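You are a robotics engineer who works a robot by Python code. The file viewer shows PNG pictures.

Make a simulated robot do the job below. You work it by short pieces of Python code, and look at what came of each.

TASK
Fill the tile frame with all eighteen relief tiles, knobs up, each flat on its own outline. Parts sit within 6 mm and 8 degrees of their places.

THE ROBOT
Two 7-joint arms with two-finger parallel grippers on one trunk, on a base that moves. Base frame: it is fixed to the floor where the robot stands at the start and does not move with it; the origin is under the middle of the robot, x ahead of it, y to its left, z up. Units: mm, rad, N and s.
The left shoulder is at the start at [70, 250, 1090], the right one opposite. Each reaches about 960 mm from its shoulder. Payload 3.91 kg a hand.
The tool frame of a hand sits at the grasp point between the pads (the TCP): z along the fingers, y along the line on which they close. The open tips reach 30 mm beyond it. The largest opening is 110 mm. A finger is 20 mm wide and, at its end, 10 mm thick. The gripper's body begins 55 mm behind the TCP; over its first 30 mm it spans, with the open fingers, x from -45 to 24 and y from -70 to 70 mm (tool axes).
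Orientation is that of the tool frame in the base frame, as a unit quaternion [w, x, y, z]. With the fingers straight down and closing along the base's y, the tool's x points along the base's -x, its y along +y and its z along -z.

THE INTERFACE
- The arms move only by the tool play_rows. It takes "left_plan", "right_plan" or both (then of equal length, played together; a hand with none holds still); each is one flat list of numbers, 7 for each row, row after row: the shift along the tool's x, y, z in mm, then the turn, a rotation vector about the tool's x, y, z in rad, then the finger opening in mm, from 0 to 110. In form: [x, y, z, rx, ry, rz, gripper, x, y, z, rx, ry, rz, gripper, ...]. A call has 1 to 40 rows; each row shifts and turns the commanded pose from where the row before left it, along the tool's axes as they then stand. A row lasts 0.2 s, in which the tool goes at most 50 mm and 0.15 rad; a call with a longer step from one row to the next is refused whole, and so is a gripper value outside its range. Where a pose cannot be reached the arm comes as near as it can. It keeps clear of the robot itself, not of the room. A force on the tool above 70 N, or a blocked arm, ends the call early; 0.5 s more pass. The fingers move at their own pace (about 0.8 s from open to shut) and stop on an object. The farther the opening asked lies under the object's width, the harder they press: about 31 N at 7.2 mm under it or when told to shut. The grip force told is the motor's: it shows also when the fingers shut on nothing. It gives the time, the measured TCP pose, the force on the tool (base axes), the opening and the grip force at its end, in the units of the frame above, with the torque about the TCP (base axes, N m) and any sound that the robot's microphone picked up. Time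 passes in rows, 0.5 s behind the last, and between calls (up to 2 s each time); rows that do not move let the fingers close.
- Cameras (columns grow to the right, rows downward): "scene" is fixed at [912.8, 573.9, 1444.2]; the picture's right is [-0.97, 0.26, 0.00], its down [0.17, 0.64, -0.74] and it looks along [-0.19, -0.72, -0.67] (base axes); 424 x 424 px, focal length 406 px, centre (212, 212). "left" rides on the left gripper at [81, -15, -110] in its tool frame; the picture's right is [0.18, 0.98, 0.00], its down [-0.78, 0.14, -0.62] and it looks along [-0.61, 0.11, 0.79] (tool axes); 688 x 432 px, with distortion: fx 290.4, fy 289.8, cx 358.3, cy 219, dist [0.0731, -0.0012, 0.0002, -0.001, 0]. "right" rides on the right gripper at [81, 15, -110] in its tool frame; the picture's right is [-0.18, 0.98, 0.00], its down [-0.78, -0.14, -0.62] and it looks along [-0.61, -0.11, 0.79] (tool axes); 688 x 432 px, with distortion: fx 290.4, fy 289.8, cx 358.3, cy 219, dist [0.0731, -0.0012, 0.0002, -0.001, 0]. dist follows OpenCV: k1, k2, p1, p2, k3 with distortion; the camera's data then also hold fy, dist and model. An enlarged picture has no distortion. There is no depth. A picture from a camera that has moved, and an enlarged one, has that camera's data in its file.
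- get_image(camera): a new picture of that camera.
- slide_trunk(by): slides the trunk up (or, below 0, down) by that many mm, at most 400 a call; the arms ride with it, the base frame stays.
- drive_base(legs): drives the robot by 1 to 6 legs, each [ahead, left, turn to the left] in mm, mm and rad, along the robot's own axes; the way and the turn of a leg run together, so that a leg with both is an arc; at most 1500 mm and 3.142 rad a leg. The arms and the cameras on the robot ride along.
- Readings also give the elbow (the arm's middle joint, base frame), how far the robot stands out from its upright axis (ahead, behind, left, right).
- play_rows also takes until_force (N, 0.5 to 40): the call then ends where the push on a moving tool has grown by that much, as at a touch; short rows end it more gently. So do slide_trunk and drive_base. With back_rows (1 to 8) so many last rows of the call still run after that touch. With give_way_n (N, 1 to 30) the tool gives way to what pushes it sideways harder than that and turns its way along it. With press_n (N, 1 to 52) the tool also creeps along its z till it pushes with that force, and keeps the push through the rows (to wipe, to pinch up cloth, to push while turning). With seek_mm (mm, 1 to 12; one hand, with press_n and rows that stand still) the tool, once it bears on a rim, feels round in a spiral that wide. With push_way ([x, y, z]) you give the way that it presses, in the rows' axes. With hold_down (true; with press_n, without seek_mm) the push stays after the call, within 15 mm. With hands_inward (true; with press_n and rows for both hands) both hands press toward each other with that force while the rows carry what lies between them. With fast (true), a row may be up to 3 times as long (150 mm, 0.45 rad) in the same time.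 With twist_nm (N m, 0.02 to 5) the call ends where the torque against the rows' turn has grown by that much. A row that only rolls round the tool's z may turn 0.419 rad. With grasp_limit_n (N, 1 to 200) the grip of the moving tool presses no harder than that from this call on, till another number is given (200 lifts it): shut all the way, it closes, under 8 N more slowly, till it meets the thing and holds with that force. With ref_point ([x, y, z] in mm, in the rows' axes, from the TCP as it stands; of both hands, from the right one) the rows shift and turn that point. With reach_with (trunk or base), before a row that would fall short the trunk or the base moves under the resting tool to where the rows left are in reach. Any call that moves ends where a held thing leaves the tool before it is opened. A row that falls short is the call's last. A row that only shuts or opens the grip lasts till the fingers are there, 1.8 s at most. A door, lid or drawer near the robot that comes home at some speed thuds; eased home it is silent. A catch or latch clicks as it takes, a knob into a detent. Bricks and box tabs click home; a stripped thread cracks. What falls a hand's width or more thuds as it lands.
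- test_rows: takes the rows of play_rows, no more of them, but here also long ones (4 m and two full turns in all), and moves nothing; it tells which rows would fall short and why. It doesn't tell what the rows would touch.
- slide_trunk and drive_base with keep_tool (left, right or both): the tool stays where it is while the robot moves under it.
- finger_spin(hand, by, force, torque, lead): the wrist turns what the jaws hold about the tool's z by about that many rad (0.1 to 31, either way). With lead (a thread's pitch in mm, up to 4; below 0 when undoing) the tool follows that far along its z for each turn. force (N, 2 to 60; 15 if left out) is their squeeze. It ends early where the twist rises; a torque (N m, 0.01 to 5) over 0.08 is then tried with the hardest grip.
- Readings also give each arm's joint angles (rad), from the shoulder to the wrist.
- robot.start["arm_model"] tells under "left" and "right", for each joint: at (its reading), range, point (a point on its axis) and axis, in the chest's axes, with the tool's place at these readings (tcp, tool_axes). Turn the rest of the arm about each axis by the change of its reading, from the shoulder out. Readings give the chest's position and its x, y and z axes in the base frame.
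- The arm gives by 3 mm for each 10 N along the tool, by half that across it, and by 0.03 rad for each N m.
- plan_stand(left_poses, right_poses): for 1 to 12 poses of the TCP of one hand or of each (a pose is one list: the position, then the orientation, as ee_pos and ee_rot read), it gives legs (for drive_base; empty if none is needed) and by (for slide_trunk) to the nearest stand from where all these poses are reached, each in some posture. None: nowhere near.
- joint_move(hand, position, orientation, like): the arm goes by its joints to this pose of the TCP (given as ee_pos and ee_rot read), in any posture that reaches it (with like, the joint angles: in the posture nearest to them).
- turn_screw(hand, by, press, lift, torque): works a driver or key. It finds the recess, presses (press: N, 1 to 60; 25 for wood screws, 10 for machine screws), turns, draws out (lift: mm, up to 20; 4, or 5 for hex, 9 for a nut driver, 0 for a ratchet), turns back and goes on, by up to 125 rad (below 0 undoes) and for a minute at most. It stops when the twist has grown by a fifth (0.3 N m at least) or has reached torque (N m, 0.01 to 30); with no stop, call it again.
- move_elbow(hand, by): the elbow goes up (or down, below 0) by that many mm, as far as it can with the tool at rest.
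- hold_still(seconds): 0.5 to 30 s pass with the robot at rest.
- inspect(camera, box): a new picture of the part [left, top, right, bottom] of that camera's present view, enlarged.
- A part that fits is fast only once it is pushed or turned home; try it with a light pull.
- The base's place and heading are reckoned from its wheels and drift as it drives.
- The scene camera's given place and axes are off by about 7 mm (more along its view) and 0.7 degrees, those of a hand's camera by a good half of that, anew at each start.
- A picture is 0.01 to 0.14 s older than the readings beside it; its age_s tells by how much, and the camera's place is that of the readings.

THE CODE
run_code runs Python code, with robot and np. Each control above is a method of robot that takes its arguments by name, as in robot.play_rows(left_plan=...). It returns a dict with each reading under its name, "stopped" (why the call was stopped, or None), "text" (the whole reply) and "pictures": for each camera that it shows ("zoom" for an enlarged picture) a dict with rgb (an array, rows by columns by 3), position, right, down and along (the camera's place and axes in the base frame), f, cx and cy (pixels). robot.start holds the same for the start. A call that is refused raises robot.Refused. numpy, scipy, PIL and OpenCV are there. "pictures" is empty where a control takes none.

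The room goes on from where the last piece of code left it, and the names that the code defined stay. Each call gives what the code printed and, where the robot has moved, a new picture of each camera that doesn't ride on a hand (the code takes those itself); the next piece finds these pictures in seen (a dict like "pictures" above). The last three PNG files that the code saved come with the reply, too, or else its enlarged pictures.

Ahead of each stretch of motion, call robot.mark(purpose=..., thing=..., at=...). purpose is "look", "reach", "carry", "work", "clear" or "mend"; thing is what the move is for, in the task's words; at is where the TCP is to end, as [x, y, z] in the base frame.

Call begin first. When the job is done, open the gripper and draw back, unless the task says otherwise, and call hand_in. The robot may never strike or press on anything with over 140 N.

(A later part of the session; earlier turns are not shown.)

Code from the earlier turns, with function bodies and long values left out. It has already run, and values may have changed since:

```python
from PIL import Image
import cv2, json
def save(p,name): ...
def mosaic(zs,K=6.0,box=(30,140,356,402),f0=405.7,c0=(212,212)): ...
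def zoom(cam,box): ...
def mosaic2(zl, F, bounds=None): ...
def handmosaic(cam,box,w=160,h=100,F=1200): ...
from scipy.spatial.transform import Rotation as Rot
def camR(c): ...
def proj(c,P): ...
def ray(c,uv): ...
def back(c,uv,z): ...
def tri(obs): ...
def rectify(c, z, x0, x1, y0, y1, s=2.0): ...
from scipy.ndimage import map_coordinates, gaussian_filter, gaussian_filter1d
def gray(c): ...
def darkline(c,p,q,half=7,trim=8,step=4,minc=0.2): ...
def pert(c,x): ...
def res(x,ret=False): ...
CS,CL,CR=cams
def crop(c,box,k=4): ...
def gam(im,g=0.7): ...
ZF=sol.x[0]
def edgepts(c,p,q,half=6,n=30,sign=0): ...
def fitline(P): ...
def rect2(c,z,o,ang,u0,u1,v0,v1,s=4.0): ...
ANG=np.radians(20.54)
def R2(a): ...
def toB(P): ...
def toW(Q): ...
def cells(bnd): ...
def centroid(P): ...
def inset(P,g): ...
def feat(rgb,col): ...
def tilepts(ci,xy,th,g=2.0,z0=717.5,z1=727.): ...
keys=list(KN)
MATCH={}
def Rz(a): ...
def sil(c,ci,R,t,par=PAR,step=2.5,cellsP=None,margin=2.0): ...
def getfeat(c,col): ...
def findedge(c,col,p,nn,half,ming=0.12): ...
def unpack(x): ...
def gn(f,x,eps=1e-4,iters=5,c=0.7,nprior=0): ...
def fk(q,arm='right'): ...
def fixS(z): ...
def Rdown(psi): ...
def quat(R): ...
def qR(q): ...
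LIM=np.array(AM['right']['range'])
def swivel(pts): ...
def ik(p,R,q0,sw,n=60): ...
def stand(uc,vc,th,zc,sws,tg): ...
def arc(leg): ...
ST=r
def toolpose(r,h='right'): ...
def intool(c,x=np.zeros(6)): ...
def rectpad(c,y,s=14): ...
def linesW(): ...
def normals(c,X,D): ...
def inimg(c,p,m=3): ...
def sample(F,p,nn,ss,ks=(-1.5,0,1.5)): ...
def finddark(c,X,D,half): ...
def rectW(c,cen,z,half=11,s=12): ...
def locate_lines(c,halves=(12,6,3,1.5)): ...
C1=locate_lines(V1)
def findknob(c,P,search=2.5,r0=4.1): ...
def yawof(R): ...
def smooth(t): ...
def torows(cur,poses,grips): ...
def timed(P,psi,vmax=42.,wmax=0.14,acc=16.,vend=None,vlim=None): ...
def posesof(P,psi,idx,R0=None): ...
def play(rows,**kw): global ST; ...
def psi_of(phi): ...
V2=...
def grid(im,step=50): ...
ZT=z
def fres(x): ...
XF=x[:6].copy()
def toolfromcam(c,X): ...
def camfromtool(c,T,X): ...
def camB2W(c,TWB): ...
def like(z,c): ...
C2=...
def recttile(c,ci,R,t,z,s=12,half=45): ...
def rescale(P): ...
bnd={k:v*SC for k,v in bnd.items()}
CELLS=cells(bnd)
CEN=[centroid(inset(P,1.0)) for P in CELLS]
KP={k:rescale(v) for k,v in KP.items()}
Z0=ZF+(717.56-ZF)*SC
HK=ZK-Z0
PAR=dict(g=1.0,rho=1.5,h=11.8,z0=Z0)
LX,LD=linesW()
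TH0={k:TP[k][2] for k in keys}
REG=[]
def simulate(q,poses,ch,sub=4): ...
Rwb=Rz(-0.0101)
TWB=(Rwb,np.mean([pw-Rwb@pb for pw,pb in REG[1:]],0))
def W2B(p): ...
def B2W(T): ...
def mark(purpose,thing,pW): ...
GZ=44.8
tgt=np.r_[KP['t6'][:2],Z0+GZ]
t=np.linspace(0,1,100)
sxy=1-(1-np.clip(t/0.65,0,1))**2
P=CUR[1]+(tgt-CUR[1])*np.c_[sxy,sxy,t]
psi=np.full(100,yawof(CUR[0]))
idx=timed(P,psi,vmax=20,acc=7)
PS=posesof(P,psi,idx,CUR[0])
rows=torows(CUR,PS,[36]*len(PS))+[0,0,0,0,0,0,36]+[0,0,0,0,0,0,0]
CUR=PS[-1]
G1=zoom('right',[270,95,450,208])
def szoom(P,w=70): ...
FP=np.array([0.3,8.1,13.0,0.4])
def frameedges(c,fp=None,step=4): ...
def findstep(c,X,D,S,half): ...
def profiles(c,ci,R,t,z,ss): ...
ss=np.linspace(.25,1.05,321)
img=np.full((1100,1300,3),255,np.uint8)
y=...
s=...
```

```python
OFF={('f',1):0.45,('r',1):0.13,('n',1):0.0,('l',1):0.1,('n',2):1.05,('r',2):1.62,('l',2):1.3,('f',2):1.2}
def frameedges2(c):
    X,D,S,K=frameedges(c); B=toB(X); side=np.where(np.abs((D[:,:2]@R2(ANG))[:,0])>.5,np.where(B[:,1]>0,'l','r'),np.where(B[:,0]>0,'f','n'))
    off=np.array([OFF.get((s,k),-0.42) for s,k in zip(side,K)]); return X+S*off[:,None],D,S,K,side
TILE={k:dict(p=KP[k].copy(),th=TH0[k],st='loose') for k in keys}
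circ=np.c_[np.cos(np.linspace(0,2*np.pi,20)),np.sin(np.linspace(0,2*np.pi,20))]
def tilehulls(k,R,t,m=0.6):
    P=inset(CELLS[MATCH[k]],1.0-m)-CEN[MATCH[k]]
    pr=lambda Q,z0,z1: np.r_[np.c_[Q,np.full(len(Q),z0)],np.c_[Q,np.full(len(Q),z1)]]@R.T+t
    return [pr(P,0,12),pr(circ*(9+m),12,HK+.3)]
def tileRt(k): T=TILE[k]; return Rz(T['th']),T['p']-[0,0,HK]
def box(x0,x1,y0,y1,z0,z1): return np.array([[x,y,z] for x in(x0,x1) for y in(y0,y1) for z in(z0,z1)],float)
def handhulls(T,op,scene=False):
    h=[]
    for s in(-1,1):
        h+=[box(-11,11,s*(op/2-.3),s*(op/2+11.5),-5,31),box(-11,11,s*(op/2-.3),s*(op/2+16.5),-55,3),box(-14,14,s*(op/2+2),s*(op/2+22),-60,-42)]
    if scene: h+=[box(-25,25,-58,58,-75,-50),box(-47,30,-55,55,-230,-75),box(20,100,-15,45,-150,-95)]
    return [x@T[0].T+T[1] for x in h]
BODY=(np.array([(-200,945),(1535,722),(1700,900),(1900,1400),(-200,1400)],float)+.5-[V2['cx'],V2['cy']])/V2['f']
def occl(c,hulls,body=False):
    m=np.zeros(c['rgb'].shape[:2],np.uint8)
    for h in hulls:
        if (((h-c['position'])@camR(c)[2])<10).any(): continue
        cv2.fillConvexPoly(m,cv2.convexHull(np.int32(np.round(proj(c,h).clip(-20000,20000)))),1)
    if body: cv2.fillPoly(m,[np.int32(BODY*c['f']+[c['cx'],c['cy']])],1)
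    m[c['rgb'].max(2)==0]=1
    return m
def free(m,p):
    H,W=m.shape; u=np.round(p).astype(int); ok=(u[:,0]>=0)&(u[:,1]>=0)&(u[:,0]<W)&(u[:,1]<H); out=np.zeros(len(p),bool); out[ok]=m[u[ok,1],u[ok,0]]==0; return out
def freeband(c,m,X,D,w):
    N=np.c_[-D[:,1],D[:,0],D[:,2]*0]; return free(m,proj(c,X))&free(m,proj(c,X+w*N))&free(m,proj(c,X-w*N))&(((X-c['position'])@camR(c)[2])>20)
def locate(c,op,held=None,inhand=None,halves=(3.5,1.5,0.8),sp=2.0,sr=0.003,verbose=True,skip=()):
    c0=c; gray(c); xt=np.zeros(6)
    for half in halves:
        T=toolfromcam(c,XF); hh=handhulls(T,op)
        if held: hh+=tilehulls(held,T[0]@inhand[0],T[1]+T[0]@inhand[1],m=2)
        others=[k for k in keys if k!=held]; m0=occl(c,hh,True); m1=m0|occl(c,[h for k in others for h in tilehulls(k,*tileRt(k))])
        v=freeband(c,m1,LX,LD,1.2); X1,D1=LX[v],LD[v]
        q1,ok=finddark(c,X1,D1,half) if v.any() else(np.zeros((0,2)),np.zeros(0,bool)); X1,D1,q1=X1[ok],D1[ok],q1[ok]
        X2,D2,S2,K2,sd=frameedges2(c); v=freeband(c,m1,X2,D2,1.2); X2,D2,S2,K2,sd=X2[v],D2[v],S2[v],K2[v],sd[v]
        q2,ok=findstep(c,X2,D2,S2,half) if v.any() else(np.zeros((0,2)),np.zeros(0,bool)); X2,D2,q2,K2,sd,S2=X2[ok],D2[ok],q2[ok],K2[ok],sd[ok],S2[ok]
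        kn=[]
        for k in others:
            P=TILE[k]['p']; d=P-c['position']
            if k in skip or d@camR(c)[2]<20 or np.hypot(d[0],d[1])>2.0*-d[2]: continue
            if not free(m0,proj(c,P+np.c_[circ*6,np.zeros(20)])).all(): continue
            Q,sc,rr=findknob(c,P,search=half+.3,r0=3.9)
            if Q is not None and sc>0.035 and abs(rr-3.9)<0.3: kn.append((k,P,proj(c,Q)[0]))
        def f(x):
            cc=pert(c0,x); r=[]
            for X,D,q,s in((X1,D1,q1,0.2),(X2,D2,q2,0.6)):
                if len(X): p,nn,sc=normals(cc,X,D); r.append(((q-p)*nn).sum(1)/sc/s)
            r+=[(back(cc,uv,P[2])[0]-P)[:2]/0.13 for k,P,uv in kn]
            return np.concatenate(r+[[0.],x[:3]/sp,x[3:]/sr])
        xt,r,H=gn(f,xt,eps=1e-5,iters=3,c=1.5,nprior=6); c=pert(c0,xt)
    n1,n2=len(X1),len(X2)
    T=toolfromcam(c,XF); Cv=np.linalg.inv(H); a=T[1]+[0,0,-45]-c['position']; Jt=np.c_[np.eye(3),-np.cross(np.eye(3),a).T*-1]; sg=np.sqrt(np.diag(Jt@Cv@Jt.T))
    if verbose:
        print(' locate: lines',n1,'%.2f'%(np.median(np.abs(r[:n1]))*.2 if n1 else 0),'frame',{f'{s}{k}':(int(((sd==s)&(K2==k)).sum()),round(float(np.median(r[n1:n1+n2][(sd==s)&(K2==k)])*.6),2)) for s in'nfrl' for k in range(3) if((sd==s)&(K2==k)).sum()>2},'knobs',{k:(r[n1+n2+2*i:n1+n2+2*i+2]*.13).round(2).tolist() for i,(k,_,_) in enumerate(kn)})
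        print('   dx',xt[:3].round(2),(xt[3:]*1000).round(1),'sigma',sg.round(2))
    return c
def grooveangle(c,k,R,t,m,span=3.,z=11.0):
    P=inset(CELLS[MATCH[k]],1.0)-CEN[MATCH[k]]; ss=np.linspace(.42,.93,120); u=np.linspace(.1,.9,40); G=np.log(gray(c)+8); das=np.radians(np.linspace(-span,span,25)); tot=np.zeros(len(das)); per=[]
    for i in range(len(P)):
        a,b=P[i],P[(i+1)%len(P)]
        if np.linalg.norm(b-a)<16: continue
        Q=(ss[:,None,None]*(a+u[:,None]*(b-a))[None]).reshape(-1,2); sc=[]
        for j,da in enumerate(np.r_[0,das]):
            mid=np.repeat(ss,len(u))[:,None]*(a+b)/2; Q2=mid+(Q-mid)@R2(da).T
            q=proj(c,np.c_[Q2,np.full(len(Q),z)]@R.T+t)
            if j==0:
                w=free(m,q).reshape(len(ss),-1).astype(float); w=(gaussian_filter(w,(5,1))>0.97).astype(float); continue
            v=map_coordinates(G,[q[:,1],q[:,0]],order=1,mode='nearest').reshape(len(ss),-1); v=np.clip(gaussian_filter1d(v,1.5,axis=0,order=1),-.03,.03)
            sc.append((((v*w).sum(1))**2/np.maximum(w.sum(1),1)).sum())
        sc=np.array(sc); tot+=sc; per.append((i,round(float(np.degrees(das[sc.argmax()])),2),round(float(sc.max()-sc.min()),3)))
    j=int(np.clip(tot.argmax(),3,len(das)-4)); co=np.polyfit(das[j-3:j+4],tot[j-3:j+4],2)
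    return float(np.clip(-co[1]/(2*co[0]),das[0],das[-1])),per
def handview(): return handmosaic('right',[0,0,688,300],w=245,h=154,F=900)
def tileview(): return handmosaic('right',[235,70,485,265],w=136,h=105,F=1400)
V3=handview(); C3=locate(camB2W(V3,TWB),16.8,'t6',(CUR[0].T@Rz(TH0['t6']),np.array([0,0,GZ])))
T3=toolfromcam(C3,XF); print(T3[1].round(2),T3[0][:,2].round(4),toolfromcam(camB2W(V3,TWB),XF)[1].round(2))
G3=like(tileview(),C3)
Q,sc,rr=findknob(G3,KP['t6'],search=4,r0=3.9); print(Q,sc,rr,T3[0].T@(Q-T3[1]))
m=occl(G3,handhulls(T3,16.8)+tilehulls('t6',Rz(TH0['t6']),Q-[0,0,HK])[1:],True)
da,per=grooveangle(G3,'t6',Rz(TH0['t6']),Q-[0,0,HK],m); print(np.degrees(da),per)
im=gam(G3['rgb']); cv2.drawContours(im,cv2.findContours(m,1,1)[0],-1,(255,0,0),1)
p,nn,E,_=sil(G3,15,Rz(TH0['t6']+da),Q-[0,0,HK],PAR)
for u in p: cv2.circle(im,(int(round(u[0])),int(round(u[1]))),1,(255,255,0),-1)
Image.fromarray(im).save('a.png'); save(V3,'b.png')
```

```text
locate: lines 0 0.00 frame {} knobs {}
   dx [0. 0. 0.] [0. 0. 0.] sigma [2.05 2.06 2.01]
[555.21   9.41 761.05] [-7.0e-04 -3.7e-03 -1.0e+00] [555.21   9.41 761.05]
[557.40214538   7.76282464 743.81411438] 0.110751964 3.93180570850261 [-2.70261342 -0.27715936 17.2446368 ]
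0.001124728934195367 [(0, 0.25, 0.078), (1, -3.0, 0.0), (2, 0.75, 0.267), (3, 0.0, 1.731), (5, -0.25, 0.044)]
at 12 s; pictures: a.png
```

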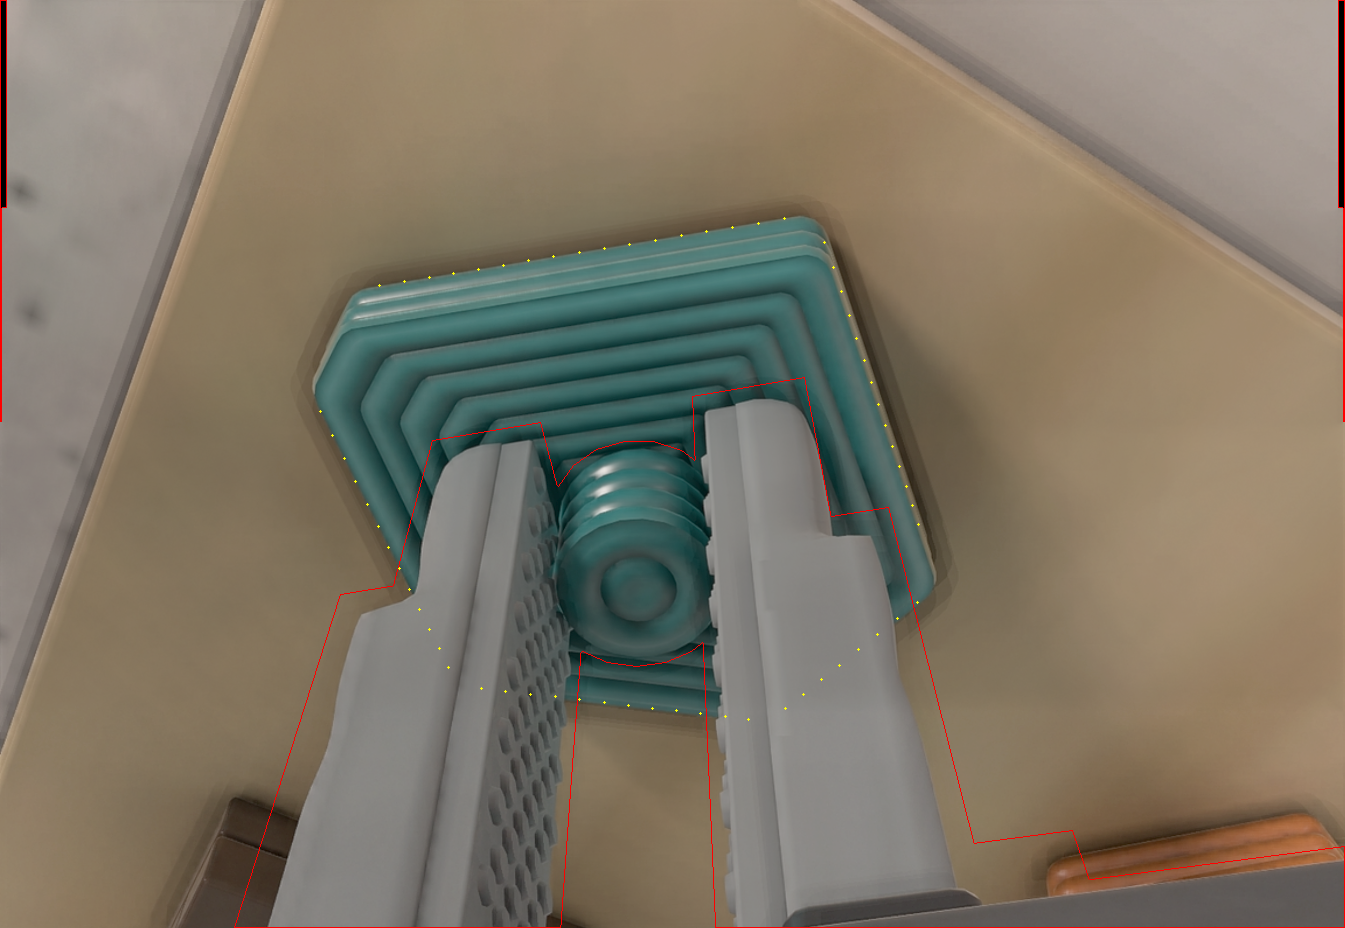

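```python
def coloredge(c,p,nn,sc,half):
    ds=0.04; s=np.arange(-half-.6,half+.601,ds)
    if 'lg' not in c: c['lg']=np.log(c['rgb'].astype(np.float32)+10)
    v=np.stack([sample(c['lg'][...,j],p,nn,s[None]*sc[:,None],ks=(-3,-1.5,0,1.5,3)) for j in range(3)],-1)
    lum=v.mean(-1,keepdims=True); w=np.concatenate([(v-lum)*1.6,lum*0.8],-1)
    g=np.linalg.norm(gaussian_filter1d(w,0.13/ds,axis=1,order=1),axis=-1)/ds; k=int(.6/ds)
    g2=g[:,k:-k]*np.exp(-0.5*(s[k:-k]/(half*0.9))**2); i=g2.argmax(1)+k
    return s[i],g[np.arange(len(p)),i]
def fittile(c,k,R,t,m,sp=(2,2,1.0),tilt=0.006,search=4,verbose=True,draw=None,halves=(1.2,0.6)):
    """pose of tile k (R,t in W) from knob ring, grooves and outline; m: occlusion mask without the tile itself"""
    ci=MATCH[k]; R0_,t0=R,t; kp=t+R@[0,0,HK]; gray(c)
    Q,ksc,rr=findknob(c,kp,search=search,r0=3.9)
    ring=proj(c,Q)[0] if Q is not None and ksc>0.03 and free(m,proj(c,Q)).all() else None
    if ring is not None: t=t+(Q-kp)
    m2=m|occl(c,tilehulls(k,R,t)[1:]); da,per=grooveangle(c,k,R,t,m2); R=Rz(da)@R
    if abs(da)>np.radians(2): d2,per=grooveangle(c,k,R,t,m2); R=Rz(d2)@R; da+=d2
    x=np.r_[t-t0,0,0,da]
    def pose(x): return Rot.from_rotvec([x[3],x[4],0]).as_matrix()@Rz(x[5])@R0_,t0+x[:3]
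    Pn=inset(CELLS[ci],1.0)-CEN[ci]; d=np.roll(Pn,-1,0)-Pn; d/=np.linalg.norm(d,axis=1)[:,None]
    for half in halves:
        R,t=pose(x); p,nn,E,X=sil(c,ci,R,t,PAR,step=1.5); sc=c['f']/((X-c['position'])@camR(c)[2])
        vv=c['position']-X; tn=((np.c_[d[:,1],-d[:,0],d[:,0]*0]@R.T)[E]*vv).sum(1)/vv[:,2]
        off,g=coloredge(c,p,nn,sc,half); ok=free(m2,p)&free(m2,p+nn*sc[:,None])&(g>0.35)&((tn>0.25)|(tn<-0.08)); q=p+nn*(off*sc)[:,None]
        def f(x):
            R,t=pose(x); p,nn,_,_=sil(c,ci,R,t,PAR,step=1.5); r=[((q-p)*nn).sum(1)[ok]/sc[ok]/0.5]
            if ring is not None: kp=t+R@[0,0,HK]; r.append((back(c,ring,kp[2])[0]-kp)[:2]/0.12)
            return np.concatenate(r+[x[:3]/np.array(sp),x[3:5]/tilt,[(x[5]-da)/0.003]])
        x,r,H=gn(f,x,eps=1e-5,iters=2,c=0.8,nprior=6+(2 if ring is not None else 0))
    n=ok.sum()
    if verbose: print(' fit',k,'ring',round(ksc,3),round(rr,2),None if ring is None else(r[n:n+2]*.12).round(2),'groove %.2f'%np.degrees(da),[(a,b) for a,b,w in per if w>0.08],'dx',x[:3].round(2),np.degrees(x[3:]).round(2),'edges',{int(e):(int((E[ok]==e).sum()),round(float(np.median(r[:n][E[ok]==e]))*.5,2)) for e in set(E[ok])})
    R,t=pose(x)
    if draw is not None:
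        p,nn,_,_=sil(c,ci,R,t,PAR,step=1.5)
        for u,o in zip(p,ok): cv2.circle(draw,(int(round(u[0])),int(round(u[1]))),1,(255,255,0) if o else(255,255,255),-1)
    return R,t
def inhandof(T,R,t): return T[0].T@R,T[0].T@(t-T[1])
m=occl(G3,handhulls(T3,16.8),True)
R,t=fittile(G3,'t6',Rz(TH0['t6']),KP['t6']-[0,0,HK],m); IH=inhandof(T3,R,t); print(IH[1],IH[0][:,2])
def arch(p0,p1,zc,r0,r1,n=400):
    d=p1[:2]-p0[:2]; L=np.linalg.norm(d); e=d/L; h0=min(r0,zc-p0[2]); h1=min(r1,zc-p1[2]); w0=min(1.8*r0,L/2); w1=min(1.8*r1,L/2)
    a=np.linspace(0,np.pi/2,40)
    S=np.r_[[[0,p0[2]]],np.c_[w0*(1-np.cos(a)),zc-h0+h0*np.sin(a)],np.c_[L-w1+w1*np.sin(a),zc-h1+h1*np.cos(a)],[[L,p1[2]]]]
    s=np.r_[0,np.cumsum(np.linalg.norm(np.diff(S,axis=0),axis=1)+1e-6)]; u=np.linspace(0,s[-1],n); S=np.c_[np.interp(u,s,S[:,0]),np.interp(u,s,S[:,1])]
    return np.c_[p0[:2]+S[:,:1]*e,S[:,1]],S[:,0],L
def ramp(t,a=0.18):
    t=np.clip(t,0,1); v=1/(1-a); return np.where(t<a,v*t*t/(2*a),np.where(t>1-a,1-v*(1-t)**2/(2*a),v*(t-a/2)))
def archposes(T0,p1,psi1,zc,r0,r1,vend=None):
    P,s,L=arch(T0[1],p1,zc,r0,r1); psi0=PSI; i0=np.argmax(s>1.0); i1=np.argmax(s>L-2.0)
    psi=psi0+(psi1-psi0)*ramp((np.arange(len(P))-i0)/(i1-i0))
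    dist=np.minimum(np.linalg.norm(P-P[0],axis=1),np.linalg.norm(P-P[-1],axis=1))
    idx=timed(P,psi,vmax=46,wmax=0.145,acc=16,vlim=np.clip(12+0.55*dist,0,46)*np.maximum(1,np.abs(np.gradient(psi))*46/0.145/np.linalg.norm(np.gradient(P,axis=0),axis=1)),vend=vend)
    return posesof(P,psi,idx,T0[0]),np.interp(idx,np.arange(len(P)),psi)
def checkarm(PS):
    o=simulate(ST['right_joint angles'],[(TWB[0].T@R,W2B(p)) for R,p in PS],ST); q=np.array([a[0] for a in o]); el=np.array([TWB[0]@a[1]+TWB[1] for a in o])
    print(' sim: min elbow v %.0f z %.0f'%(toB(el)[:,1].min(),el[:,2].min()),'end',toB(el[-1]).round(0),round(el[-1,2]),'q end',q[-1].round(2),'margin',np.minimum(q-LIM[:,0],LIM[:,1]-q).min(0).round(2))
    return toB(el)[:,1].min()
def wrap(a): return (a+np.pi)%(2*np.pi)-np.pi
def placepose(k,IH,zb):
    """vertical tool pose that puts the held tile on its outline, underside at zb"""
    Rt=Rdown(0)@IH[0]; psi=ANG-np.arctan2(Rt[1,0],Rt[0,0]); return psi,np.r_[toW(CEN[MATCH[k]]),zb]-Rdown(psi)@IH[1]
PSI=yawof(CUR[0]); CMD=(Rdown(PSI),np.array([555.3,9.9,761.3])); HOV=ZF+17
psi1,p1=placepose('t6',IH,HOV); psi1=PSI+wrap(psi1-PSI)
PS,psis=archposes(CMD,p1,psi1,772+44,30,22); rows=torows(CMD,PS,[0]*len(PS)); print(len(PS),np.degrees(psi1-PSI),p1); checkarm(PS)
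tx=robot.test_rows(right_plan=rows)['text']; print(tx)
print(np.array(rows).reshape(-1,7)[:,[0,1,2,5]].round(2))
```

```text
fit t6 ring 0.111 3.93 [-0.03  0.  ] groove 0.00 [(2, 0.75), (3, 0.0)] dx [ 0.63 -0.73  0.21] [-0.06 -0.18  0.01] edges {0: (9, 0.08), 1: (1, 0.08), 3: (28, -0.0), 5: (12, -0.04)}
[-2.65334832 -0.12064208 43.36188852] [ 0.00206824 -0.00425989 -0.99998879]
14 -71.16926969281103 [ 737.4037573  -180.38952926  785.77695705]
 sim: min elbow v -240 z 1069 end [-170. -238.] 1208 q end [ 0.93  1.76 -1.65  2.11 -1.88  0.91 -0.09] margin [2.   0.78 0.92 0.07 0.6  0.67 2.5 ]
every row is in reach
[[ 0.000e+00  0.000e+00 -7.730e+00  0.000e+00]
 [-3.200e-01 -1.000e-01 -2.026e+01  0.000e+00]
 [-2.224e+01 -6.590e+00 -2.147e+01  5.000e-02]
 [-2.704e+01 -6.570e+00 -5.190e+00  1.400e-01]
 [-2.474e+01 -2.530e+00 -4.000e-02  1.400e-01]
 [-2.485e+01  9.000e-01  0.000e+00  1.400e-01]
 [-2.449e+01  4.310e+00  0.000e+00  1.400e-01]
 [-2.367e+01  7.640e+00  0.000e+00  1.400e-01]
 [-2.239e+01  1.082e+01  0.000e+00  1.400e-01]
 [-2.069e+01  1.380e+01  0.000e+00  1.400e-01]
 [-1.865e+01  1.657e+01  2.000e-02  1.300e-01]
 [-1.761e+01  2.048e+01  6.860e+00  8.000e-02]
 [-6.350e+00  8.790e+00  1.561e+01  1.000e-02]
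 [ 0.000e+00  0.000e+00  7.730e+00  0.000e+00]]
at 12 s; pictures: scene
```

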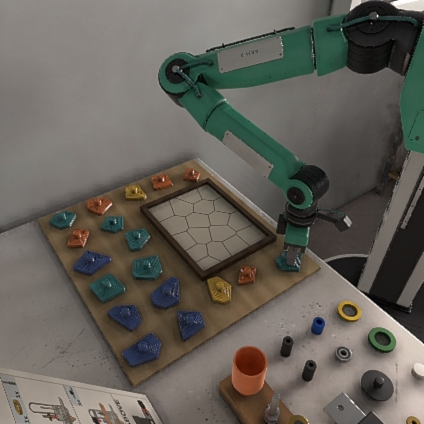

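```python
PLAN=[('t6',130,-71),('b5',59,-95),('b3',-45,160),('b4',110,-69),('t1',46,15),('t3',90,-166),('t2',-70,182),('o3',106,-146),('t5',-40,174),('y1',120,-181.5),('b2',-55,58),('b1',0,56),('o2',53,11),('y2',95,-169),('t4',-65,108),('o4',40,37),('o1',55,-42),('o5',0,135)]
def simall(sw):
    global PSI
    keep=PSI; q=np.array(ST['right_joint angles']); p,R,pts,_=fk(q); q,pts,ok=ik(p,R,q,np.radians(sw)); print('start',q.round(2),'elbow z',round(pts[3,2]+ST['chest position'][2]))
    T=CMD
    for i,(k,ph,dl) in enumerate(PLAN):
        s=''
        for leg in((0,1) if i else(1,)):
            p1=np.r_[KP[k][:2],762] if leg==0 else np.r_[toW(CEN[MATCH[k]]),770]; ps=psi_of(ph+dl*leg)
            if i==0: PSI=psi_of(130)
            PS,_=archposes(T,p1,ps,816 if leg else 800,28,22); PSI=ps; T=PS[-1]
            o=simulate(q,[(TWB[0].T@R,W2B(p)) for R,p in PS],ST,sub=2); Q=np.array([a[0] for a in o]); q=Q[-1]; el=np.array([TWB[0]@a[1]+TWB[1] for a in o]); mg=np.minimum(Q-LIM[:,0],LIM[:,1]-Q).min(0)
            s+=' | n%d v%.0f z%.0f sw%.0f j7 %.1f mg j%d %.2f'%(len(PS),toB(el)[:,1].min(),el[:,2].min(),np.degrees(o[-1][2]),q[6],mg.argmin()+1,mg.min())
        print(k,s)
    PSI=keep
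simall(55)
```

```text
start [-0.12  0.81 -0.44  2.37 -2.48  1.77 -0.95] elbow z 889
t6  | n14 v-196 z897 sw64 j7 -0.5 mg j4 0.07
b5  | n13 v-186 z913 sw41 j7 -0.5 mg j6 0.19 | n18 v-112 z860 sw47 j7 0.6 mg j6 0.00
b3  | n14 v-98 z845 sw26 j7 1.1 mg j6 0.00 | n25 v-228 z880 sw81 j7 -1.4 mg j6 0.04
b4  | n13 v-226 z912 sw53 j7 -1.1 mg j1 0.15 | n15 v-197 z914 sw65 j7 -0.5 mg j6 0.20
t1  | n12 v-203 z943 sw56 j7 -1.1 mg j6 0.30 | n13 v-217 z966 sw72 j7 -0.6 mg j1 0.31
t3  | n9 v-217 z968 sw79 j7 -1.1 mg j1 0.32 | n25 v-212 z851 sw43 j7 1.7 mg j6 0.00
t2  | n12 v-140 z852 sw48 j7 1.3 mg j6 0.02 | n27 v-241 z919 sw86 j7 -1.2 mg j6 0.19
o3  | n12 v-242 z1033 sw99 j7 -1.8 mg j1 0.20 | n23 v-239 z951 sw69 j7 1.5 mg j4 0.26
t5  | n11 v-196 z950 sw54 j7 1.0 mg j4 0.30 | n26 v-231 z953 sw102 j7 -1.0 mg j4 0.10
y1  | n12 v-254 z1082 sw96 j7 -1.9 mg j1 0.05 | n27 v-252 z960 sw70 j7 1.8 mg j1 0.10
b2  | n9 v-198 z925 sw57 j7 1.6 mg j6 0.27 | n13 v-237 z927 sw82 j7 0.4 mg j1 0.23
b1  | n11 v-236 z994 sw68 j7 0.2 mg j1 0.25 | n12 v-217 z981 sw73 j7 -0.6 mg j6 0.38
o2  | n7 v-220 z983 sw73 j7 -0.9 mg j1 0.28 | n12 v-219 z948 sw68 j7 -0.2 mg j4 0.22
y2  | n8 v-185 z920 sw60 j7 -0.7 mg j6 0.26 | n25 v-110 z845 sw41 j7 1.9 mg j6 0.00
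t4  | n8 v-90 z846 sw44 j7 1.5 mg j6 0.03 | n18 v-216 z888 sw75 j7 -0.2 mg j6 0.13
o4  | n10 v-215 z989 sw65 j7 -0.7 mg j6 0.45 | n11 v-221 z999 sw83 j7 -0.6 mg j6 0.45
o1  | n11 v-233 z1014 sw82 j7 -0.9 mg j1 0.05 | n12 v-219 z940 sw65 j7 0.5 mg j1 0.04
o5  | n7 v-169 z874 sw50 j7 1.0 mg j6 0.13 | n21 v-189 z876 sw84 j7 -1.3 mg j6 0.11
at 12 s; pictures: none, as the robot has not moved
```

```python
simall(40); simall(135)
```

```text
start [-0.22  0.59 -0.25  2.37 -2.62  1.91 -1.16] elbow z 840
t6  | n14 v-116 z844 sw45 j7 -0.7 mg j6 0.00
b5  | n13 v-111 z852 sw27 j7 -0.6 mg j6 0.01 | n18 v-109 z846 sw47 j7 0.6 mg j6 0.00
b3  | n14 v-98 z845 sw26 j7 1.1 mg j6 0.00 | n25 v-228 z880 sw81 j7 -1.4 mg j6 0.04
b4  | n13 v-226 z912 sw53 j7 -1.1 mg j1 0.15 | n15 v-197 z914 sw65 j7 -0.5 mg j6 0.20
t1  | n12 v-203 z943 sw56 j7 -1.1 mg j6 0.30 | n13 v-217 z966 sw72 j7 -0.6 mg j1 0.31
t3  | n9 v-217 z968 sw79 j7 -1.1 mg j1 0.32 | n25 v-212 z851 sw43 j7 1.7 mg j6 0.00
t2  | n12 v-140 z852 sw48 j7 1.3 mg j6 0.02 | n27 v-241 z919 sw86 j7 -1.2 mg j6 0.19
o3  | n12 v-242 z1033 sw99 j7 -1.8 mg j1 0.20 | n23 v-239 z951 sw69 j7 1.5 mg j4 0.26
t5  | n11 v-196 z950 sw54 j7 1.0 mg j4 0.30 | n26 v-231 z953 sw102 j7 -1.0 mg j4 0.10
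y1  | n12 v-254 z1082 sw96 j7 -1.9 mg j1 0.05 | n27 v-252 z960 sw70 j7 1.8 mg j1 0.10
b2  | n9 v-198 z925 sw57 j7 1.6 mg j6 0.27 | n13 v-237 z927 sw82 j7 0.4 mg j1 0.23
b1  | n11 v-236 z994 sw68 j7 0.2 mg j1 0.25 | n12 v-218 z981 sw73 j7 -0.6 mg j6 0.38
o2  | n7 v-220 z984 sw74 j7 -0.9 mg j1 0.28 | n12 v-219 z948 sw68 j7 -0.2 mg j4 0.22
y2  | n8 v-186 z920 sw60 j7 -0.7 mg j6 0.26 | n25 v-110 z845 sw41 j7 1.9 mg j6 0.00
t4  | n8 v-90 z846 sw44 j7 1.5 mg j6 0.03 | n18 v-216 z888 sw75 j7 -0.2 mg j6 0.13
o4  | n10 v-215 z989 sw65 j7 -0.7 mg j6 0.45 | n11 v-221 z999 sw83 j7 -0.6 mg j6 0.45
o1  | n11 v-233 z1014 sw82 j7 -0.9 mg j1 0.05 | n12 v-219 z940 sw65 j7 0.5 mg j1 0.04
o5  | n7 v-169 z874 sw50 j7 1.0 mg j6 0.13 | n21 v-189 z876 sw84 j7 -1.3 mg j6 0.11
start [ 1.79  0.77 -2.74  2.37 -2.33  0.8   0.04] elbow z 1217
t6  | n14 v-254 z1110 sw102 j7 -0.2 mg j3 0.00
b5  | n13 v-252 z1113 sw128 j7 -0.3 mg j3 0.00 | n18 v-254 z1068 sw93 j7 1.1 mg j3 0.00
b3  | n14 v-250 z1067 sw130 j7 1.4 mg j3 0.00 | n25 v-261 z1111 sw103 j7 -1.2 mg j3 0.00
b4  | n13 v-261 z1113 sw126 j7 -0.8 mg j3 0.00 | n15 v-255 z1071 sw93 j7 -0.3 mg j3 0.01
t1  | n12 v-254 z1073 sw147 j7 -1.1 mg j3 0.00 | n13 v-257 z1085 sw96 j7 -0.4 mg j3 0.00
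t3  | n9 v-256 z1086 sw121 j7 -1.0 mg j3 0.00 | n25 v-253 z1060 sw104 j7 2.5 mg j3 0.00
t2  | n12 v-256 z1125 sw123 j7 1.5 mg j3 0.00 | n27 v-259 z1130 sw110 j7 -1.0 mg j3 0.06
o3  | n12 v-259 z1144 sw127 j7 -1.9 mg j3 0.13 | n23 v-251 z1136 sw111 j7 1.9 mg j3 0.02
t5  | n11 v-234 z1149 sw128 j7 1.2 mg j3 0.05 | n26 v-223 z1156 sw117 j7 -0.8 mg j3 0.00
y1  | n12 v-260 z1127 sw108 j7 -1.9 mg j3 0.01 | n27 v-258 z1110 sw110 j7 2.1 mg j3 0.00
b2  | n9 v-230 z1148 sw126 j7 1.9 mg j3 0.02 | n13 v-257 z1096 sw98 j7 0.5 mg j3 0.03
b1  | n11 v-257 z1096 sw134 j7 0.2 mg j3 0.00 | n12 v-252 z1098 sw99 j7 -0.5 mg j3 0.00
o2  | n7 v-256 z1078 sw95 j7 -0.8 mg j3 0.13 | n12 v-257 z1080 sw117 j7 0.3 mg j3 0.00
y2  | n8 v-191 z1174 sw123 j7 -0.3 mg j3 0.01 | n25 v-196 z1172 sw116 j7 2.6 mg j3 0.11
t4  | n8 v-192 z1173 sw122 j7 1.9 mg j3 0.12 | n18 v-246 z1140 sw109 j7 -0.0 mg j3 0.15
o4  | n10 v-242 z1142 sw134 j7 -0.7 mg j3 0.14 | n11 v-226 z1153 sw113 j7 -0.4 mg j3 0.04
o1  | n11 v-260 z1101 sw100 j7 -0.8 mg j3 0.05 | n12 v-257 z1092 sw117 j7 0.9 mg j3 0.00
o5  | n7 v-186 z1181 sw121 j7 1.6 mg j3 0.01 | n21 v-160 z1194 sw121 j7 -1.1 mg j3 0.00
at 12 s; pictures: none, as the robot has not moved
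```

```python
mark('carry','teal relief tile',p1-[0,0,17])
PS=[(CMD[0],CMD[1]+[0,0,z]) for z in(7,20,27)]; play(torows(CMD,PS,[0]*3)); CMD=PS[-1]
r=robot.move_elbow(hand='right',by=-(ST['right_elbow'][2]-885)); ST=r; print(r['stopped'],r['right_ee_pos'],toB(r['right_elbow']),r['right_elbow'],r['right_joint angles'],r['right_opening'],r['t'],r['text'][-300:])
PS,psis=archposes(CMD,p1,psi1,772+44,30,22); rows=torows(CMD,PS,[0]*len(PS)); v=checkarm(PS)
tx=robot.test_rows(right_plan=rows)['text']; print(tx)
if v>-220 and tx.startswith('every'):
    play(rows); CMD=PS[-1]; PSI=psi1; print(CMD[1],B2W(toolpose(ST))[1])
    V4=handview(); save(V4,'a.png')
```

```text
t 13.4 stop None p [560.8  15.9 781. ] phi 130.3 tilt [0. 0.] F [0.5, 1.0, -0.5] open 16.8 31.0 elbow [ -16. -124.] 1070.3 q [0.925, 1.192, -1.616, 2.417, -2.227, 1.342, -0.468]
["right joints allow a turn about the tool's z of: [4.189, -2.618]"]
None [560.7, 16.0, 781.0] [-186.6482459  -115.66551907] [581.8, -343.8, 882.9] [-0.11, 0.784, -0.379, 2.414, -2.452, 1.859, -0.956] 16.8 15.8 9, -0.956]
right_elbow: [581.8, -343.8, 882.9]
trunk travel left (down, up): [-605.0, 335.0]
robot x, y, heading: [152.5, -34.3, 0.853]
stands out: [535.0, 290.0, 512.0, 610.0]
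chest position: [151.4, -37.0, 1170.7]
chest axes: [[0.658, 0.753, -0.0026], [-0.753, 0.658, 0.0004], [0.002, 0.0017, 1.0]]
 sim: min elbow v -180 z 891 end [-316. -170.] 916 q end [-0.56  0.71  0.56  2.11 -2.27  1.77 -0.55] margin [0.59 1.11 1.99 0.07 0.44 0.13 2.04]
every row is in reach
t 18.7 stop None p [ 745.  -171.8  777.8] phi 59.0 tilt [0.3 2.8] F [-0.5, 0.6, -0.4] open 16.8 31.3 elbow [-281. -219.] 979.7 q [-0.74, 0.902, 0.541, 2.121, -2.136, 1.566, -0.396]
["right joints allow a turn about the tool's z of: [3.84, -2.793]"]
[ 737.4037573  -180.38952926  785.77695705] [ 736.88569529 -179.27123127  783.60589479]
at 19 s; pictures: scene
```

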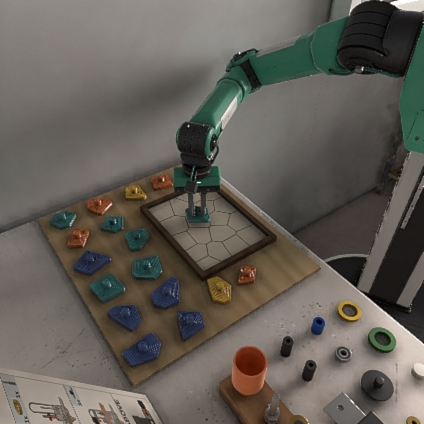

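```python
def show(im,name,maxw=1400):
    if im.shape[1]>maxw: im=cv2.resize(im,None,fx=maxw/im.shape[1],fy=maxw/im.shape[1],interpolation=cv2.INTER_AREA)
    Image.fromarray(im).save(name)
def overlay(c,im=None):
    im=gam(c['rgb']) if im is None else im
    for u in proj(c,LX[((LX-c['position'])@camR(c)[2])>20]): 
        if abs(u).max()<5000: cv2.circle(im,(int(round(u[0])),int(round(u[1]))),1,(255,0,0),-1)
    return im
C4=locate(camB2W(V4,TWB),16.8,'t6',IH); T4=toolfromcam(C4,XF); print(T4[1].round(2),T4[0][:,2].round(4),'fk',toolfromcam(camB2W(V4,TWB),XF)[1].round(2))
G4=like(tileview(),C4); im=overlay(G4)
R,t=fittile(G4,'t6',T4[0]@IH[0],T4[1]+T4[0]@IH[1],occl(G4,handhulls(T4,16.8),True),sp=(.5,.5,.5),draw=im,search=1.5)
def err(k,R,t): return (toB(t)-CEN[MATCH[k]]).round(2),round(t[2]-ZF,2),round(float(np.degrees(wrap(np.arctan2(R[1,0],R[0,0])-ANG))),2),(R[:2,2]*1000).round(1)
print('hand cam',err('t6',R,t)); IH4=inhandof(T4,R,t); print(IH4[1])
show(im,'a.png')
S4=szoom(t); S4=dict(S4); S4['rgb']=cv2.resize(S4['rgb'],None,fx=2,fy=2,interpolation=cv2.INTER_CUBIC)
for kk in('f','cx','cy'): S4[kk]*=2
im=overlay(S4); Rs,ts=fittile(S4,'t6',R,t,occl(S4,handhulls(T4,16.8,True)),sp=(1,1,.1),draw=im,search=1.5); print('scene',err('t6',Rs,ts)); show(im,'b.png')
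e=fixS(zoom('scene',[170,20,300,150])); show(gam(e['rgb']),'c.png')
def sw_of(q): return np.degrees(swivel(fk(q)[2]))
QS=[[1.499,0.977,-0.991,2.197,-1.283,2.009,-1.869],[0.956,1.246,-1.566,2.503,-2.159,1.395,-0.469],[0.89,1.166,-1.646,2.367,-2.281,1.3,-0.466],[0.925,1.192,-1.616,2.417,-2.227,1.342,-0.468],[-0.11,0.784,-0.379,2.414,-2.452,1.859,-0.956],ST['right_joint angles']]
print([round(sw_of(q),1) for q in QS])
```

```text
locate: lines 318 0.02 frame {'n2': (12, 0.2), 'f1': (22, -0.05), 'r1': (18, 0.01), 'r2': (9, -0.09)} knobs {}
   dx [ 0.21  0.94 -0.67] [ 1.6 -2.1  0.6] sigma [0.03 0.02 0.04]
[ 738.3  -180.52  784.01] [ 0.0025  0.0047 -1.    ] fk [ 737.83 -181.61  784.86]
 fit t6 ring 0.109 3.79 [0.04 0.05] groove 0.62 [(2, 0.0), (3, 0.75), (5, 0.0)] dx [ 0.11 -0.11 -0.15] [-0.13  0.08  0.58] edges {0: (10, 0.02), 1: (1, -0.04), 3: (28, -0.03), 5: (12, 0.04)}
hand cam (array([ 1.02, -0.43]), np.float64(15.07), 0.41, array([-4.8,  0.5]))
[-2.74466583e+00  1.32613045e-02  4.35152925e+01]
 fit t6 ring 0.078 3.83 [-0.18 -0.17] groove -0.44 [(2, -3.0), (3, -0.5), (5, -0.5)] dx [-0.05 -0.55  0.01] [ 0.38 -0.36 -0.41] edges {0: (6, -0.23), 1: (4, -0.4), 3: (28, 0.13), 5: (22, -0.17)}
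scene (array([ 0.78, -0.92]), np.float64(15.08), -0.01, array([-11.1,  -6.2]))
[np.float64(71.5), np.float64(93.8), np.float64(95.3), np.float64(94.5), np.float64(52.2), np.float64(74.4)]
at 19 s; pictures: a.png, b.png, c.png
```

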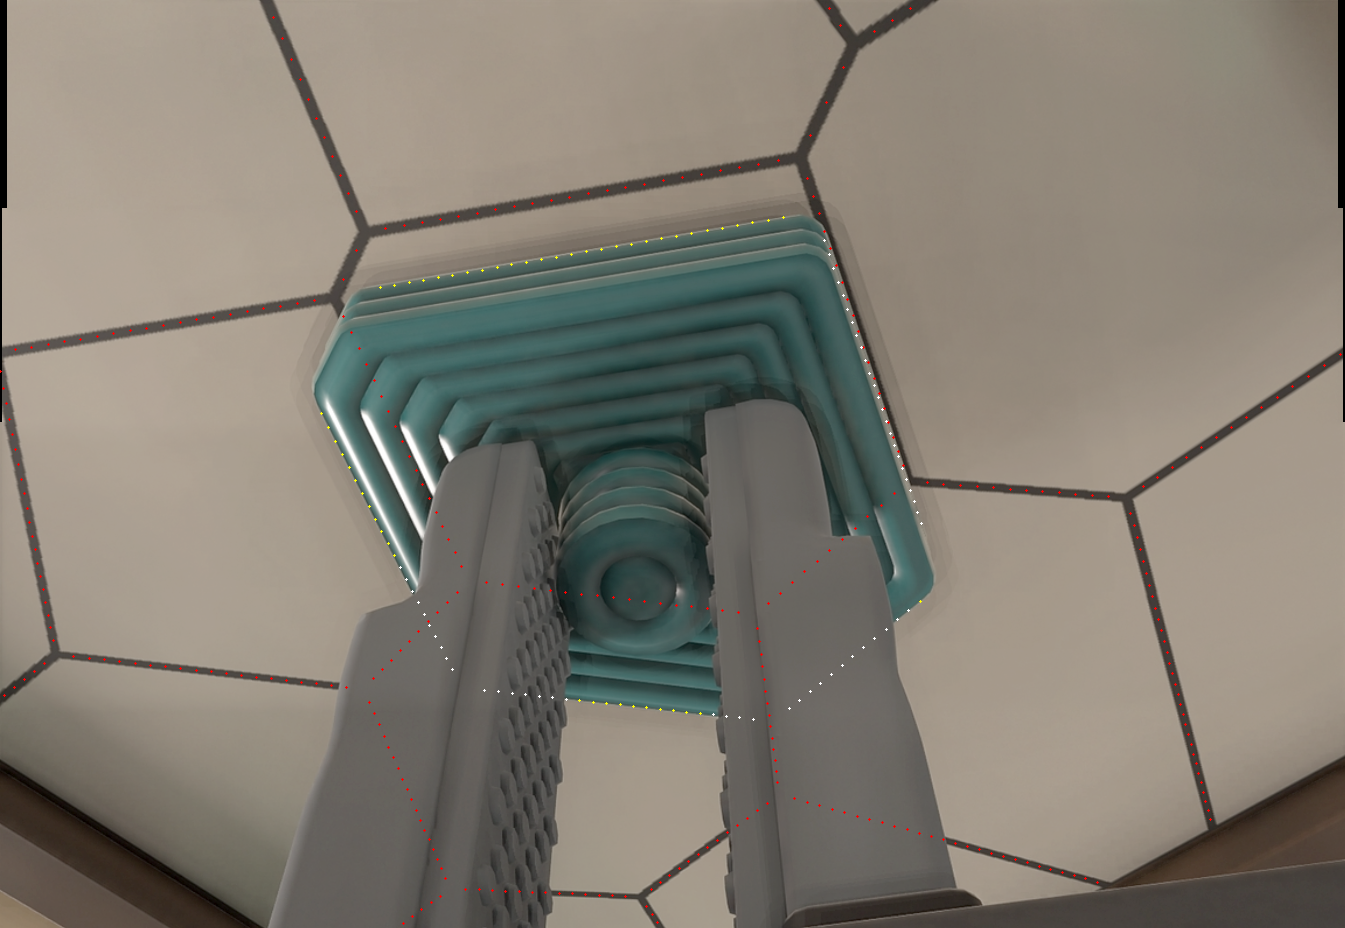

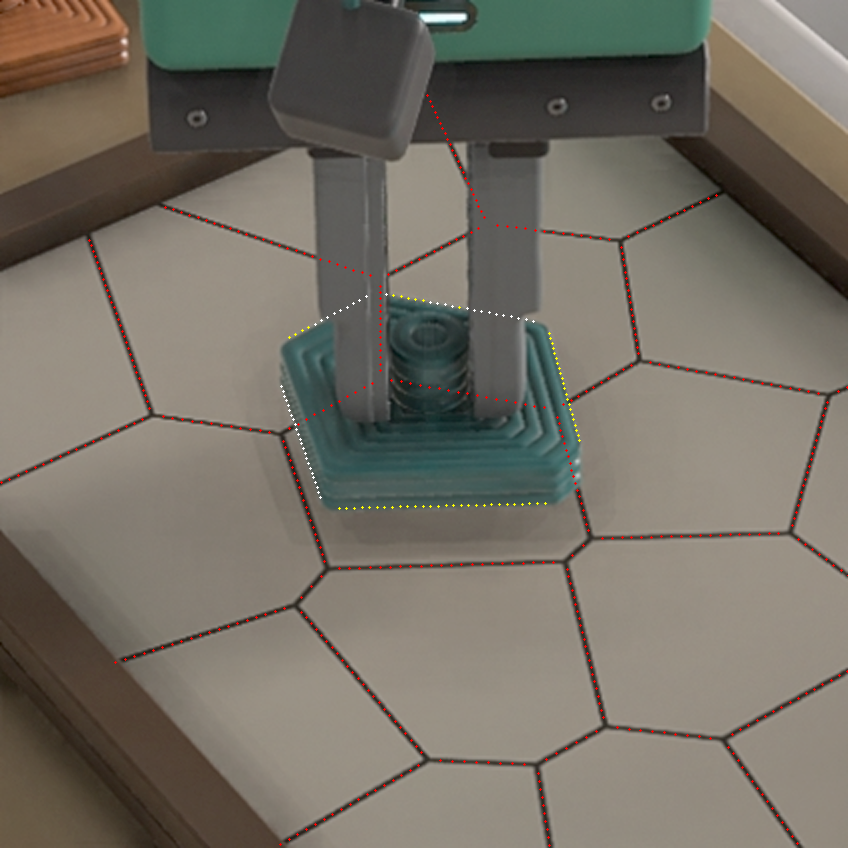

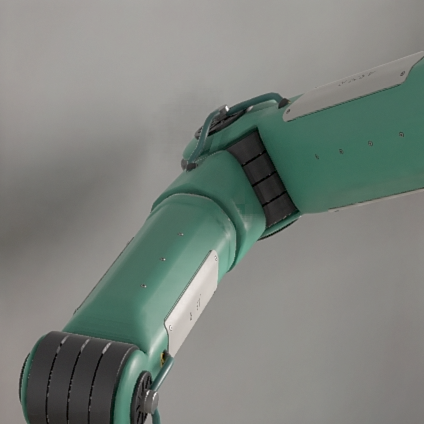

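```python
import inspect as _i
def fittile(c,k,R,t,m,sp=(2,2,1.0),tilt=0.006,search=4,verbose=True,draw=None,halves=(1.2,0.6,0.4),groove=True,sa=0.02):
    ci=MATCH[k]; R0_,t0=R,t; kp=t+R@[0,0,HK]; gray(c)
    Q,ksc,rr=findknob(c,kp,search=search,r0=3.9)
    ring=proj(c,Q)[0] if Q is not None and ksc>0.03 and abs(rr-3.9)<.3 and free(m,proj(c,Q)).all() else None
    if ring is not None: t=t+(Q-kp)
    m2=m|occl(c,tilehulls(k,R,t)[1:]); da=0;per=[]
    if groove:
        da,per=grooveangle(c,k,R,t,m2); R=Rz(da)@R
        if abs(da)>np.radians(2): d2,per=grooveangle(c,k,R,t,m2); R=Rz(d2)@R; da+=d2
    x=np.r_[t-t0,0,0,da]
    def pose(x): return Rot.from_rotvec([x[3],x[4],0]).as_matrix()@Rz(x[5])@R0_,t0+x[:3]
    Pn=inset(CELLS[ci],1.0)-CEN[ci]; d=np.roll(Pn,-1,0)-Pn; d/=np.linalg.norm(d,axis=1)[:,None]
    for half in halves:
        R,t=pose(x); p,nn,E,X=sil(c,ci,R,t,PAR,step=1.0); sc=c['f']/((X-c['position'])@camR(c)[2])
        vv=c['position']-X; tn=((np.c_[d[:,1],-d[:,0],d[:,0]*0]@R.T)[E]*vv).sum(1)/vv[:,2]
        off,g=coloredge(c,p,nn,sc,half); ok=free(m2,p)&free(m2,p+nn*sc[:,None])&(g>0.35)&((tn>0.2)|(tn<-0.08)); q=p+nn*(off*sc)[:,None]
        es=[e for e in set(E[ok]) if (E[ok]==e).sum()>=4]
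        ok&=np.isin(E,es); ei=np.array([es.index(e) for e in E[ok]],int); ne=len(es)
        def f(y):
            x=y[:6]; R,t=pose(x); p,nn,_,_=sil(c,ci,R,t,PAR,step=1.0); r=[(((q-p)*nn).sum(1)[ok]/sc[ok]-y[6:][ei])/0.1]
            if ring is not None: kp=t+R@[0,0,HK]; r.append((back(c,ring,kp[2])[0]-kp)[:2]/0.15)
            return np.concatenate(r+[y[6:]/0.15,x[:3]/np.array(sp),x[3:5]/tilt,[(x[5]-da)/sa]])
        y,r,H=gn(f,np.r_[x,np.zeros(ne)],eps=1e-5,iters=2,c=0.8,nprior=6+ne+(2 if ring is not None else 0)); x=y[:6]
    n=ok.sum(); sg=np.sqrt(np.diag(np.linalg.inv(H)))
    if verbose: print(' fit',k,'ring',round(ksc,3),round(rr,2),None if ring is None else(r[n:n+2]*.15).round(2),'groove %.2f'%np.degrees(da),'dx',x[:3].round(2),np.degrees(x[3:]).round(2),'sig z %.2f a %.2f'%(sg[2],np.degrees(sg[5])),'edges',{int(e):(int((ei==j).sum()),round(float(y[6+j]),2),round(float(np.median(np.abs(r[:n][ei==j])))*.1,2)) for j,e in enumerate(es)})
    R,t=pose(x)
    if draw is not None:
        p,nn,_,_=sil(c,ci,R,t,PAR,step=1.0)
        for u,o in zip(p,ok): cv2.circle(draw,(int(round(u[0])),int(round(u[1]))),1,(255,255,0) if o else(255,255,255),-1)
    return R,t
def err(k,R,t): return 'err uv %s h %.2f ang %.2f tilt %s'%((toB(t)-CEN[MATCH[k]]).round(2),t[2]-ZF,np.degrees(wrap(np.arctan2(R[1,0],R[0,0])-ANG)),(R[:2,2]*1000).round(1))
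R,t=fittile(G3,'t6',Rz(TH0['t6']),KP['t6']-[0,0,HK],occl(G3,handhulls(T3,16.8),True)); IH=inhandof(T3,R,t); print(IH[1])
R,t=fittile(G4,'t6',T4[0]@IH[0],T4[1]+T4[0]@IH[1],occl(G4,handhulls(T4,16.8),True),sp=(.5,.5,.5),search=1.5,groove=False); print(err('t6',R,t),inhandof(T4,R,t)[1])
Rs,ts=fittile(S4,'t6',R,t,occl(S4,handhulls(T4,16.8,True)),sp=(1,1,.1),tilt=.002,search=1.5,groove=False); print('scene',err('t6',Rs,ts))
a=gam(G3['rgb'])[180:760,280:980];b=gam(G4['rgb'])[180:760,280:980]
show(np.dstack([a[...,0],b[...,0],b[...,0]]),'a.png')
```

```text
fit t6 ring 0.111 3.93 [-0.05  0.  ] groove 0.00 dx [ 0.66 -0.72  0.21] [-0.05 -0.21  0.16] sig z 0.46 a 0.12 edges {0: (15, 0.07, 0.01), 3: (42, 0.0, 0.0), 5: (19, -0.04, 0.0)}
[-2.67201068 -0.10389278 43.35712276]
 fit t6 ring 0.108 3.78 [0.07 0.05] groove 0.00 dx [ 0.09 -0.04 -0.1 ] [-0.09  0.12  0.05] sig z 0.33 a 0.11 edges {0: (15, -0.0, 0.01), 3: (42, -0.06, 0.01), 5: (19, 0.05, 0.01)}
err uv [ 1.02 -0.38] h 15.13 ang 0.03 tilt [-4.5  0.2] [-2.69790080e+00 -1.23206606e-02  4.34581724e+01]
 fit t6 ring 0.079 3.83 [-0.2 -0.3] groove 0.00 dx [-0.18 -0.53  0.  ] [0.11 0.01 0.01] sig z 0.10 a 0.07 edges {0: (11, -0.2, 0.01), 1: (6, -0.22, 0.02), 2: (34, 0.02, 0.0), 3: (42, 0.06, 0.02), 5: (34, -0.17, 0.01)}
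scene err uv [ 0.67 -0.81] h 15.13 ang 0.04 tilt [-4.3 -1.8]
at 19 s; pictures: a.png
```

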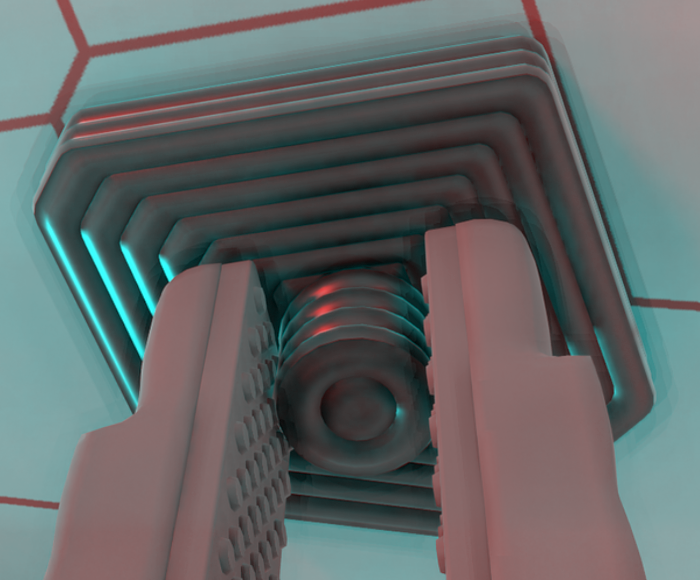

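```python
def lower(duv,dang,h,IH,force=7,extra=0.7,tail=2):
    global CMD,PSI
    d=R2(ANG)@np.array(duv); H=h+extra; zs=np.array([0.12,0.38,0.68,0.9,1.0])*H; fs=[0.7,1,1,1,1]; PS=[]
    t0=CMD[1]+CMD[0]@IH[1]
    for z,f in zip(zs,fs):
        R=Rz(dang*f)@CMD[0]; PS.append((R,t0+np.r_[d*f,-z]-R@IH[1]))
    PS+=[PS[-1]]*tail
    r=play(torows(CMD,PS,[0]*len(PS)),until_force=force); CMD=PS[-1]; PSI+=dang; return r
def up2(z,k=2):
    z=dict(z); z['rgb']=cv2.resize(z['rgb'],None,fx=k,fy=k,interpolation=cv2.INTER_CUBIC)
    for kk in('f','cx','cy'): z[kk]=z[kk]*k
    return z
lower([-1.15,0.15],0,15.7,IH)
V5=handview(); C5=locate(camB2W(V5,TWB),16.8,'t6',IH); T5=toolfromcam(C5,XF); print(T5[1].round(2),T5[0][:,2].round(4),'fk',toolfromcam(camB2W(V5,TWB),XF)[1].round(2),'moved',(T5[1]-T4[1]).round(2),toB(T5[1])-toB(T4[1]))
G5=like(tileview(),C5); im=overlay(G5)
t=T5[1]+T5[0]@IH[1]; print('h by in-hand',t[2]-ZF); t[2]=ZF
R,t=fittile(G5,'t6',Rz(ANG),t,occl(G5,handhulls(T5,16.8),True),sp=(2,2,.03),tilt=.002,draw=im,search=1.5,groove=False); print(err('t6',R,t),inhandof(T5,R,t)[1]); show(im,'a.png')
S5=up2(szoom(t)); im=overlay(S5); Rs,ts=fittile(S5,'t6',R,t,occl(S5,handhulls(T5,16.8,True)),sp=(1,1,.03),tilt=.002,draw=im,search=1.5,groove=False); print('scene',err('t6',Rs,ts)); show(im,'b.png')
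```

```text
t 20.3 stop None p [ 744.9 -172.5  763.1] phi 59.1 tilt [0. 0.] F [0.4, -0.3, 3.9] open 16.8 31.0 elbow [-285. -217.] 976.8 q [-0.733, 0.897, 0.501, 2.098, -2.159, 1.536, -0.401]
['left_mean force: [-0.24, -0.26, 0.13]', 'right_mean force: [1.06, -0.87, 2.23]', "right joints allow a turn about the tool's z of: [3.84, -2.793]"]
 locate: lines 277 0.02 frame {'n2': (10, 0.3), 'f1': (25, -0.05), 'r1': (11, 0.0)} knobs {}
   dx [ 0.46 -0.02  0.39] [ 1.6 -4.1 -0.9] sigma [0.02 0.02 0.03]
[ 737.21 -181.09  768.61] [ 0.0019  0.0031 -1.    ] fk [ 736.38 -181.26  768.46] moved [ -1.09  -0.56 -15.4 ] [-1.2194527  -0.14477088]
h by in-hand -0.16652534561364973
 fit t6 ring 0.119 3.84 [0.03 0.04] groove 0.00 dx [ 0.14  0.21 -0.  ] [-0.01 -0.    0.01] sig z 0.03 a 0.08 edges {0: (15, 0.02, 0.02), 3: (42, -0.03, 0.02), 5: (19, 0.01, 0.01)}
err uv [-0.1  -0.37] h -0.00 ang 0.01 tilt [-0.1  0.2] [-2.44067662e+00 -4.91403056e-03  4.31916477e+01]
 fit t6 ring 0.076 3.83 [-0.39 -0.31] groove 0.00 dx [ 0.07 -0.48  0.  ] [ 0.1  -0.03  0.02] sig z 0.03 a 0.07 edges {0: (14, -0.17, 0.01), 1: (6, -0.22, 0.02), 2: (36, 0.33, 0.01), 3: (34, 0.08, 0.04), 5: (34, -0.07, 0.03)}
scene err uv [-0.2  -0.84] h 0.00 ang 0.04 tilt [-0.6 -1.6]
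at 20 s; pictures: scene, a.png, b.png
```

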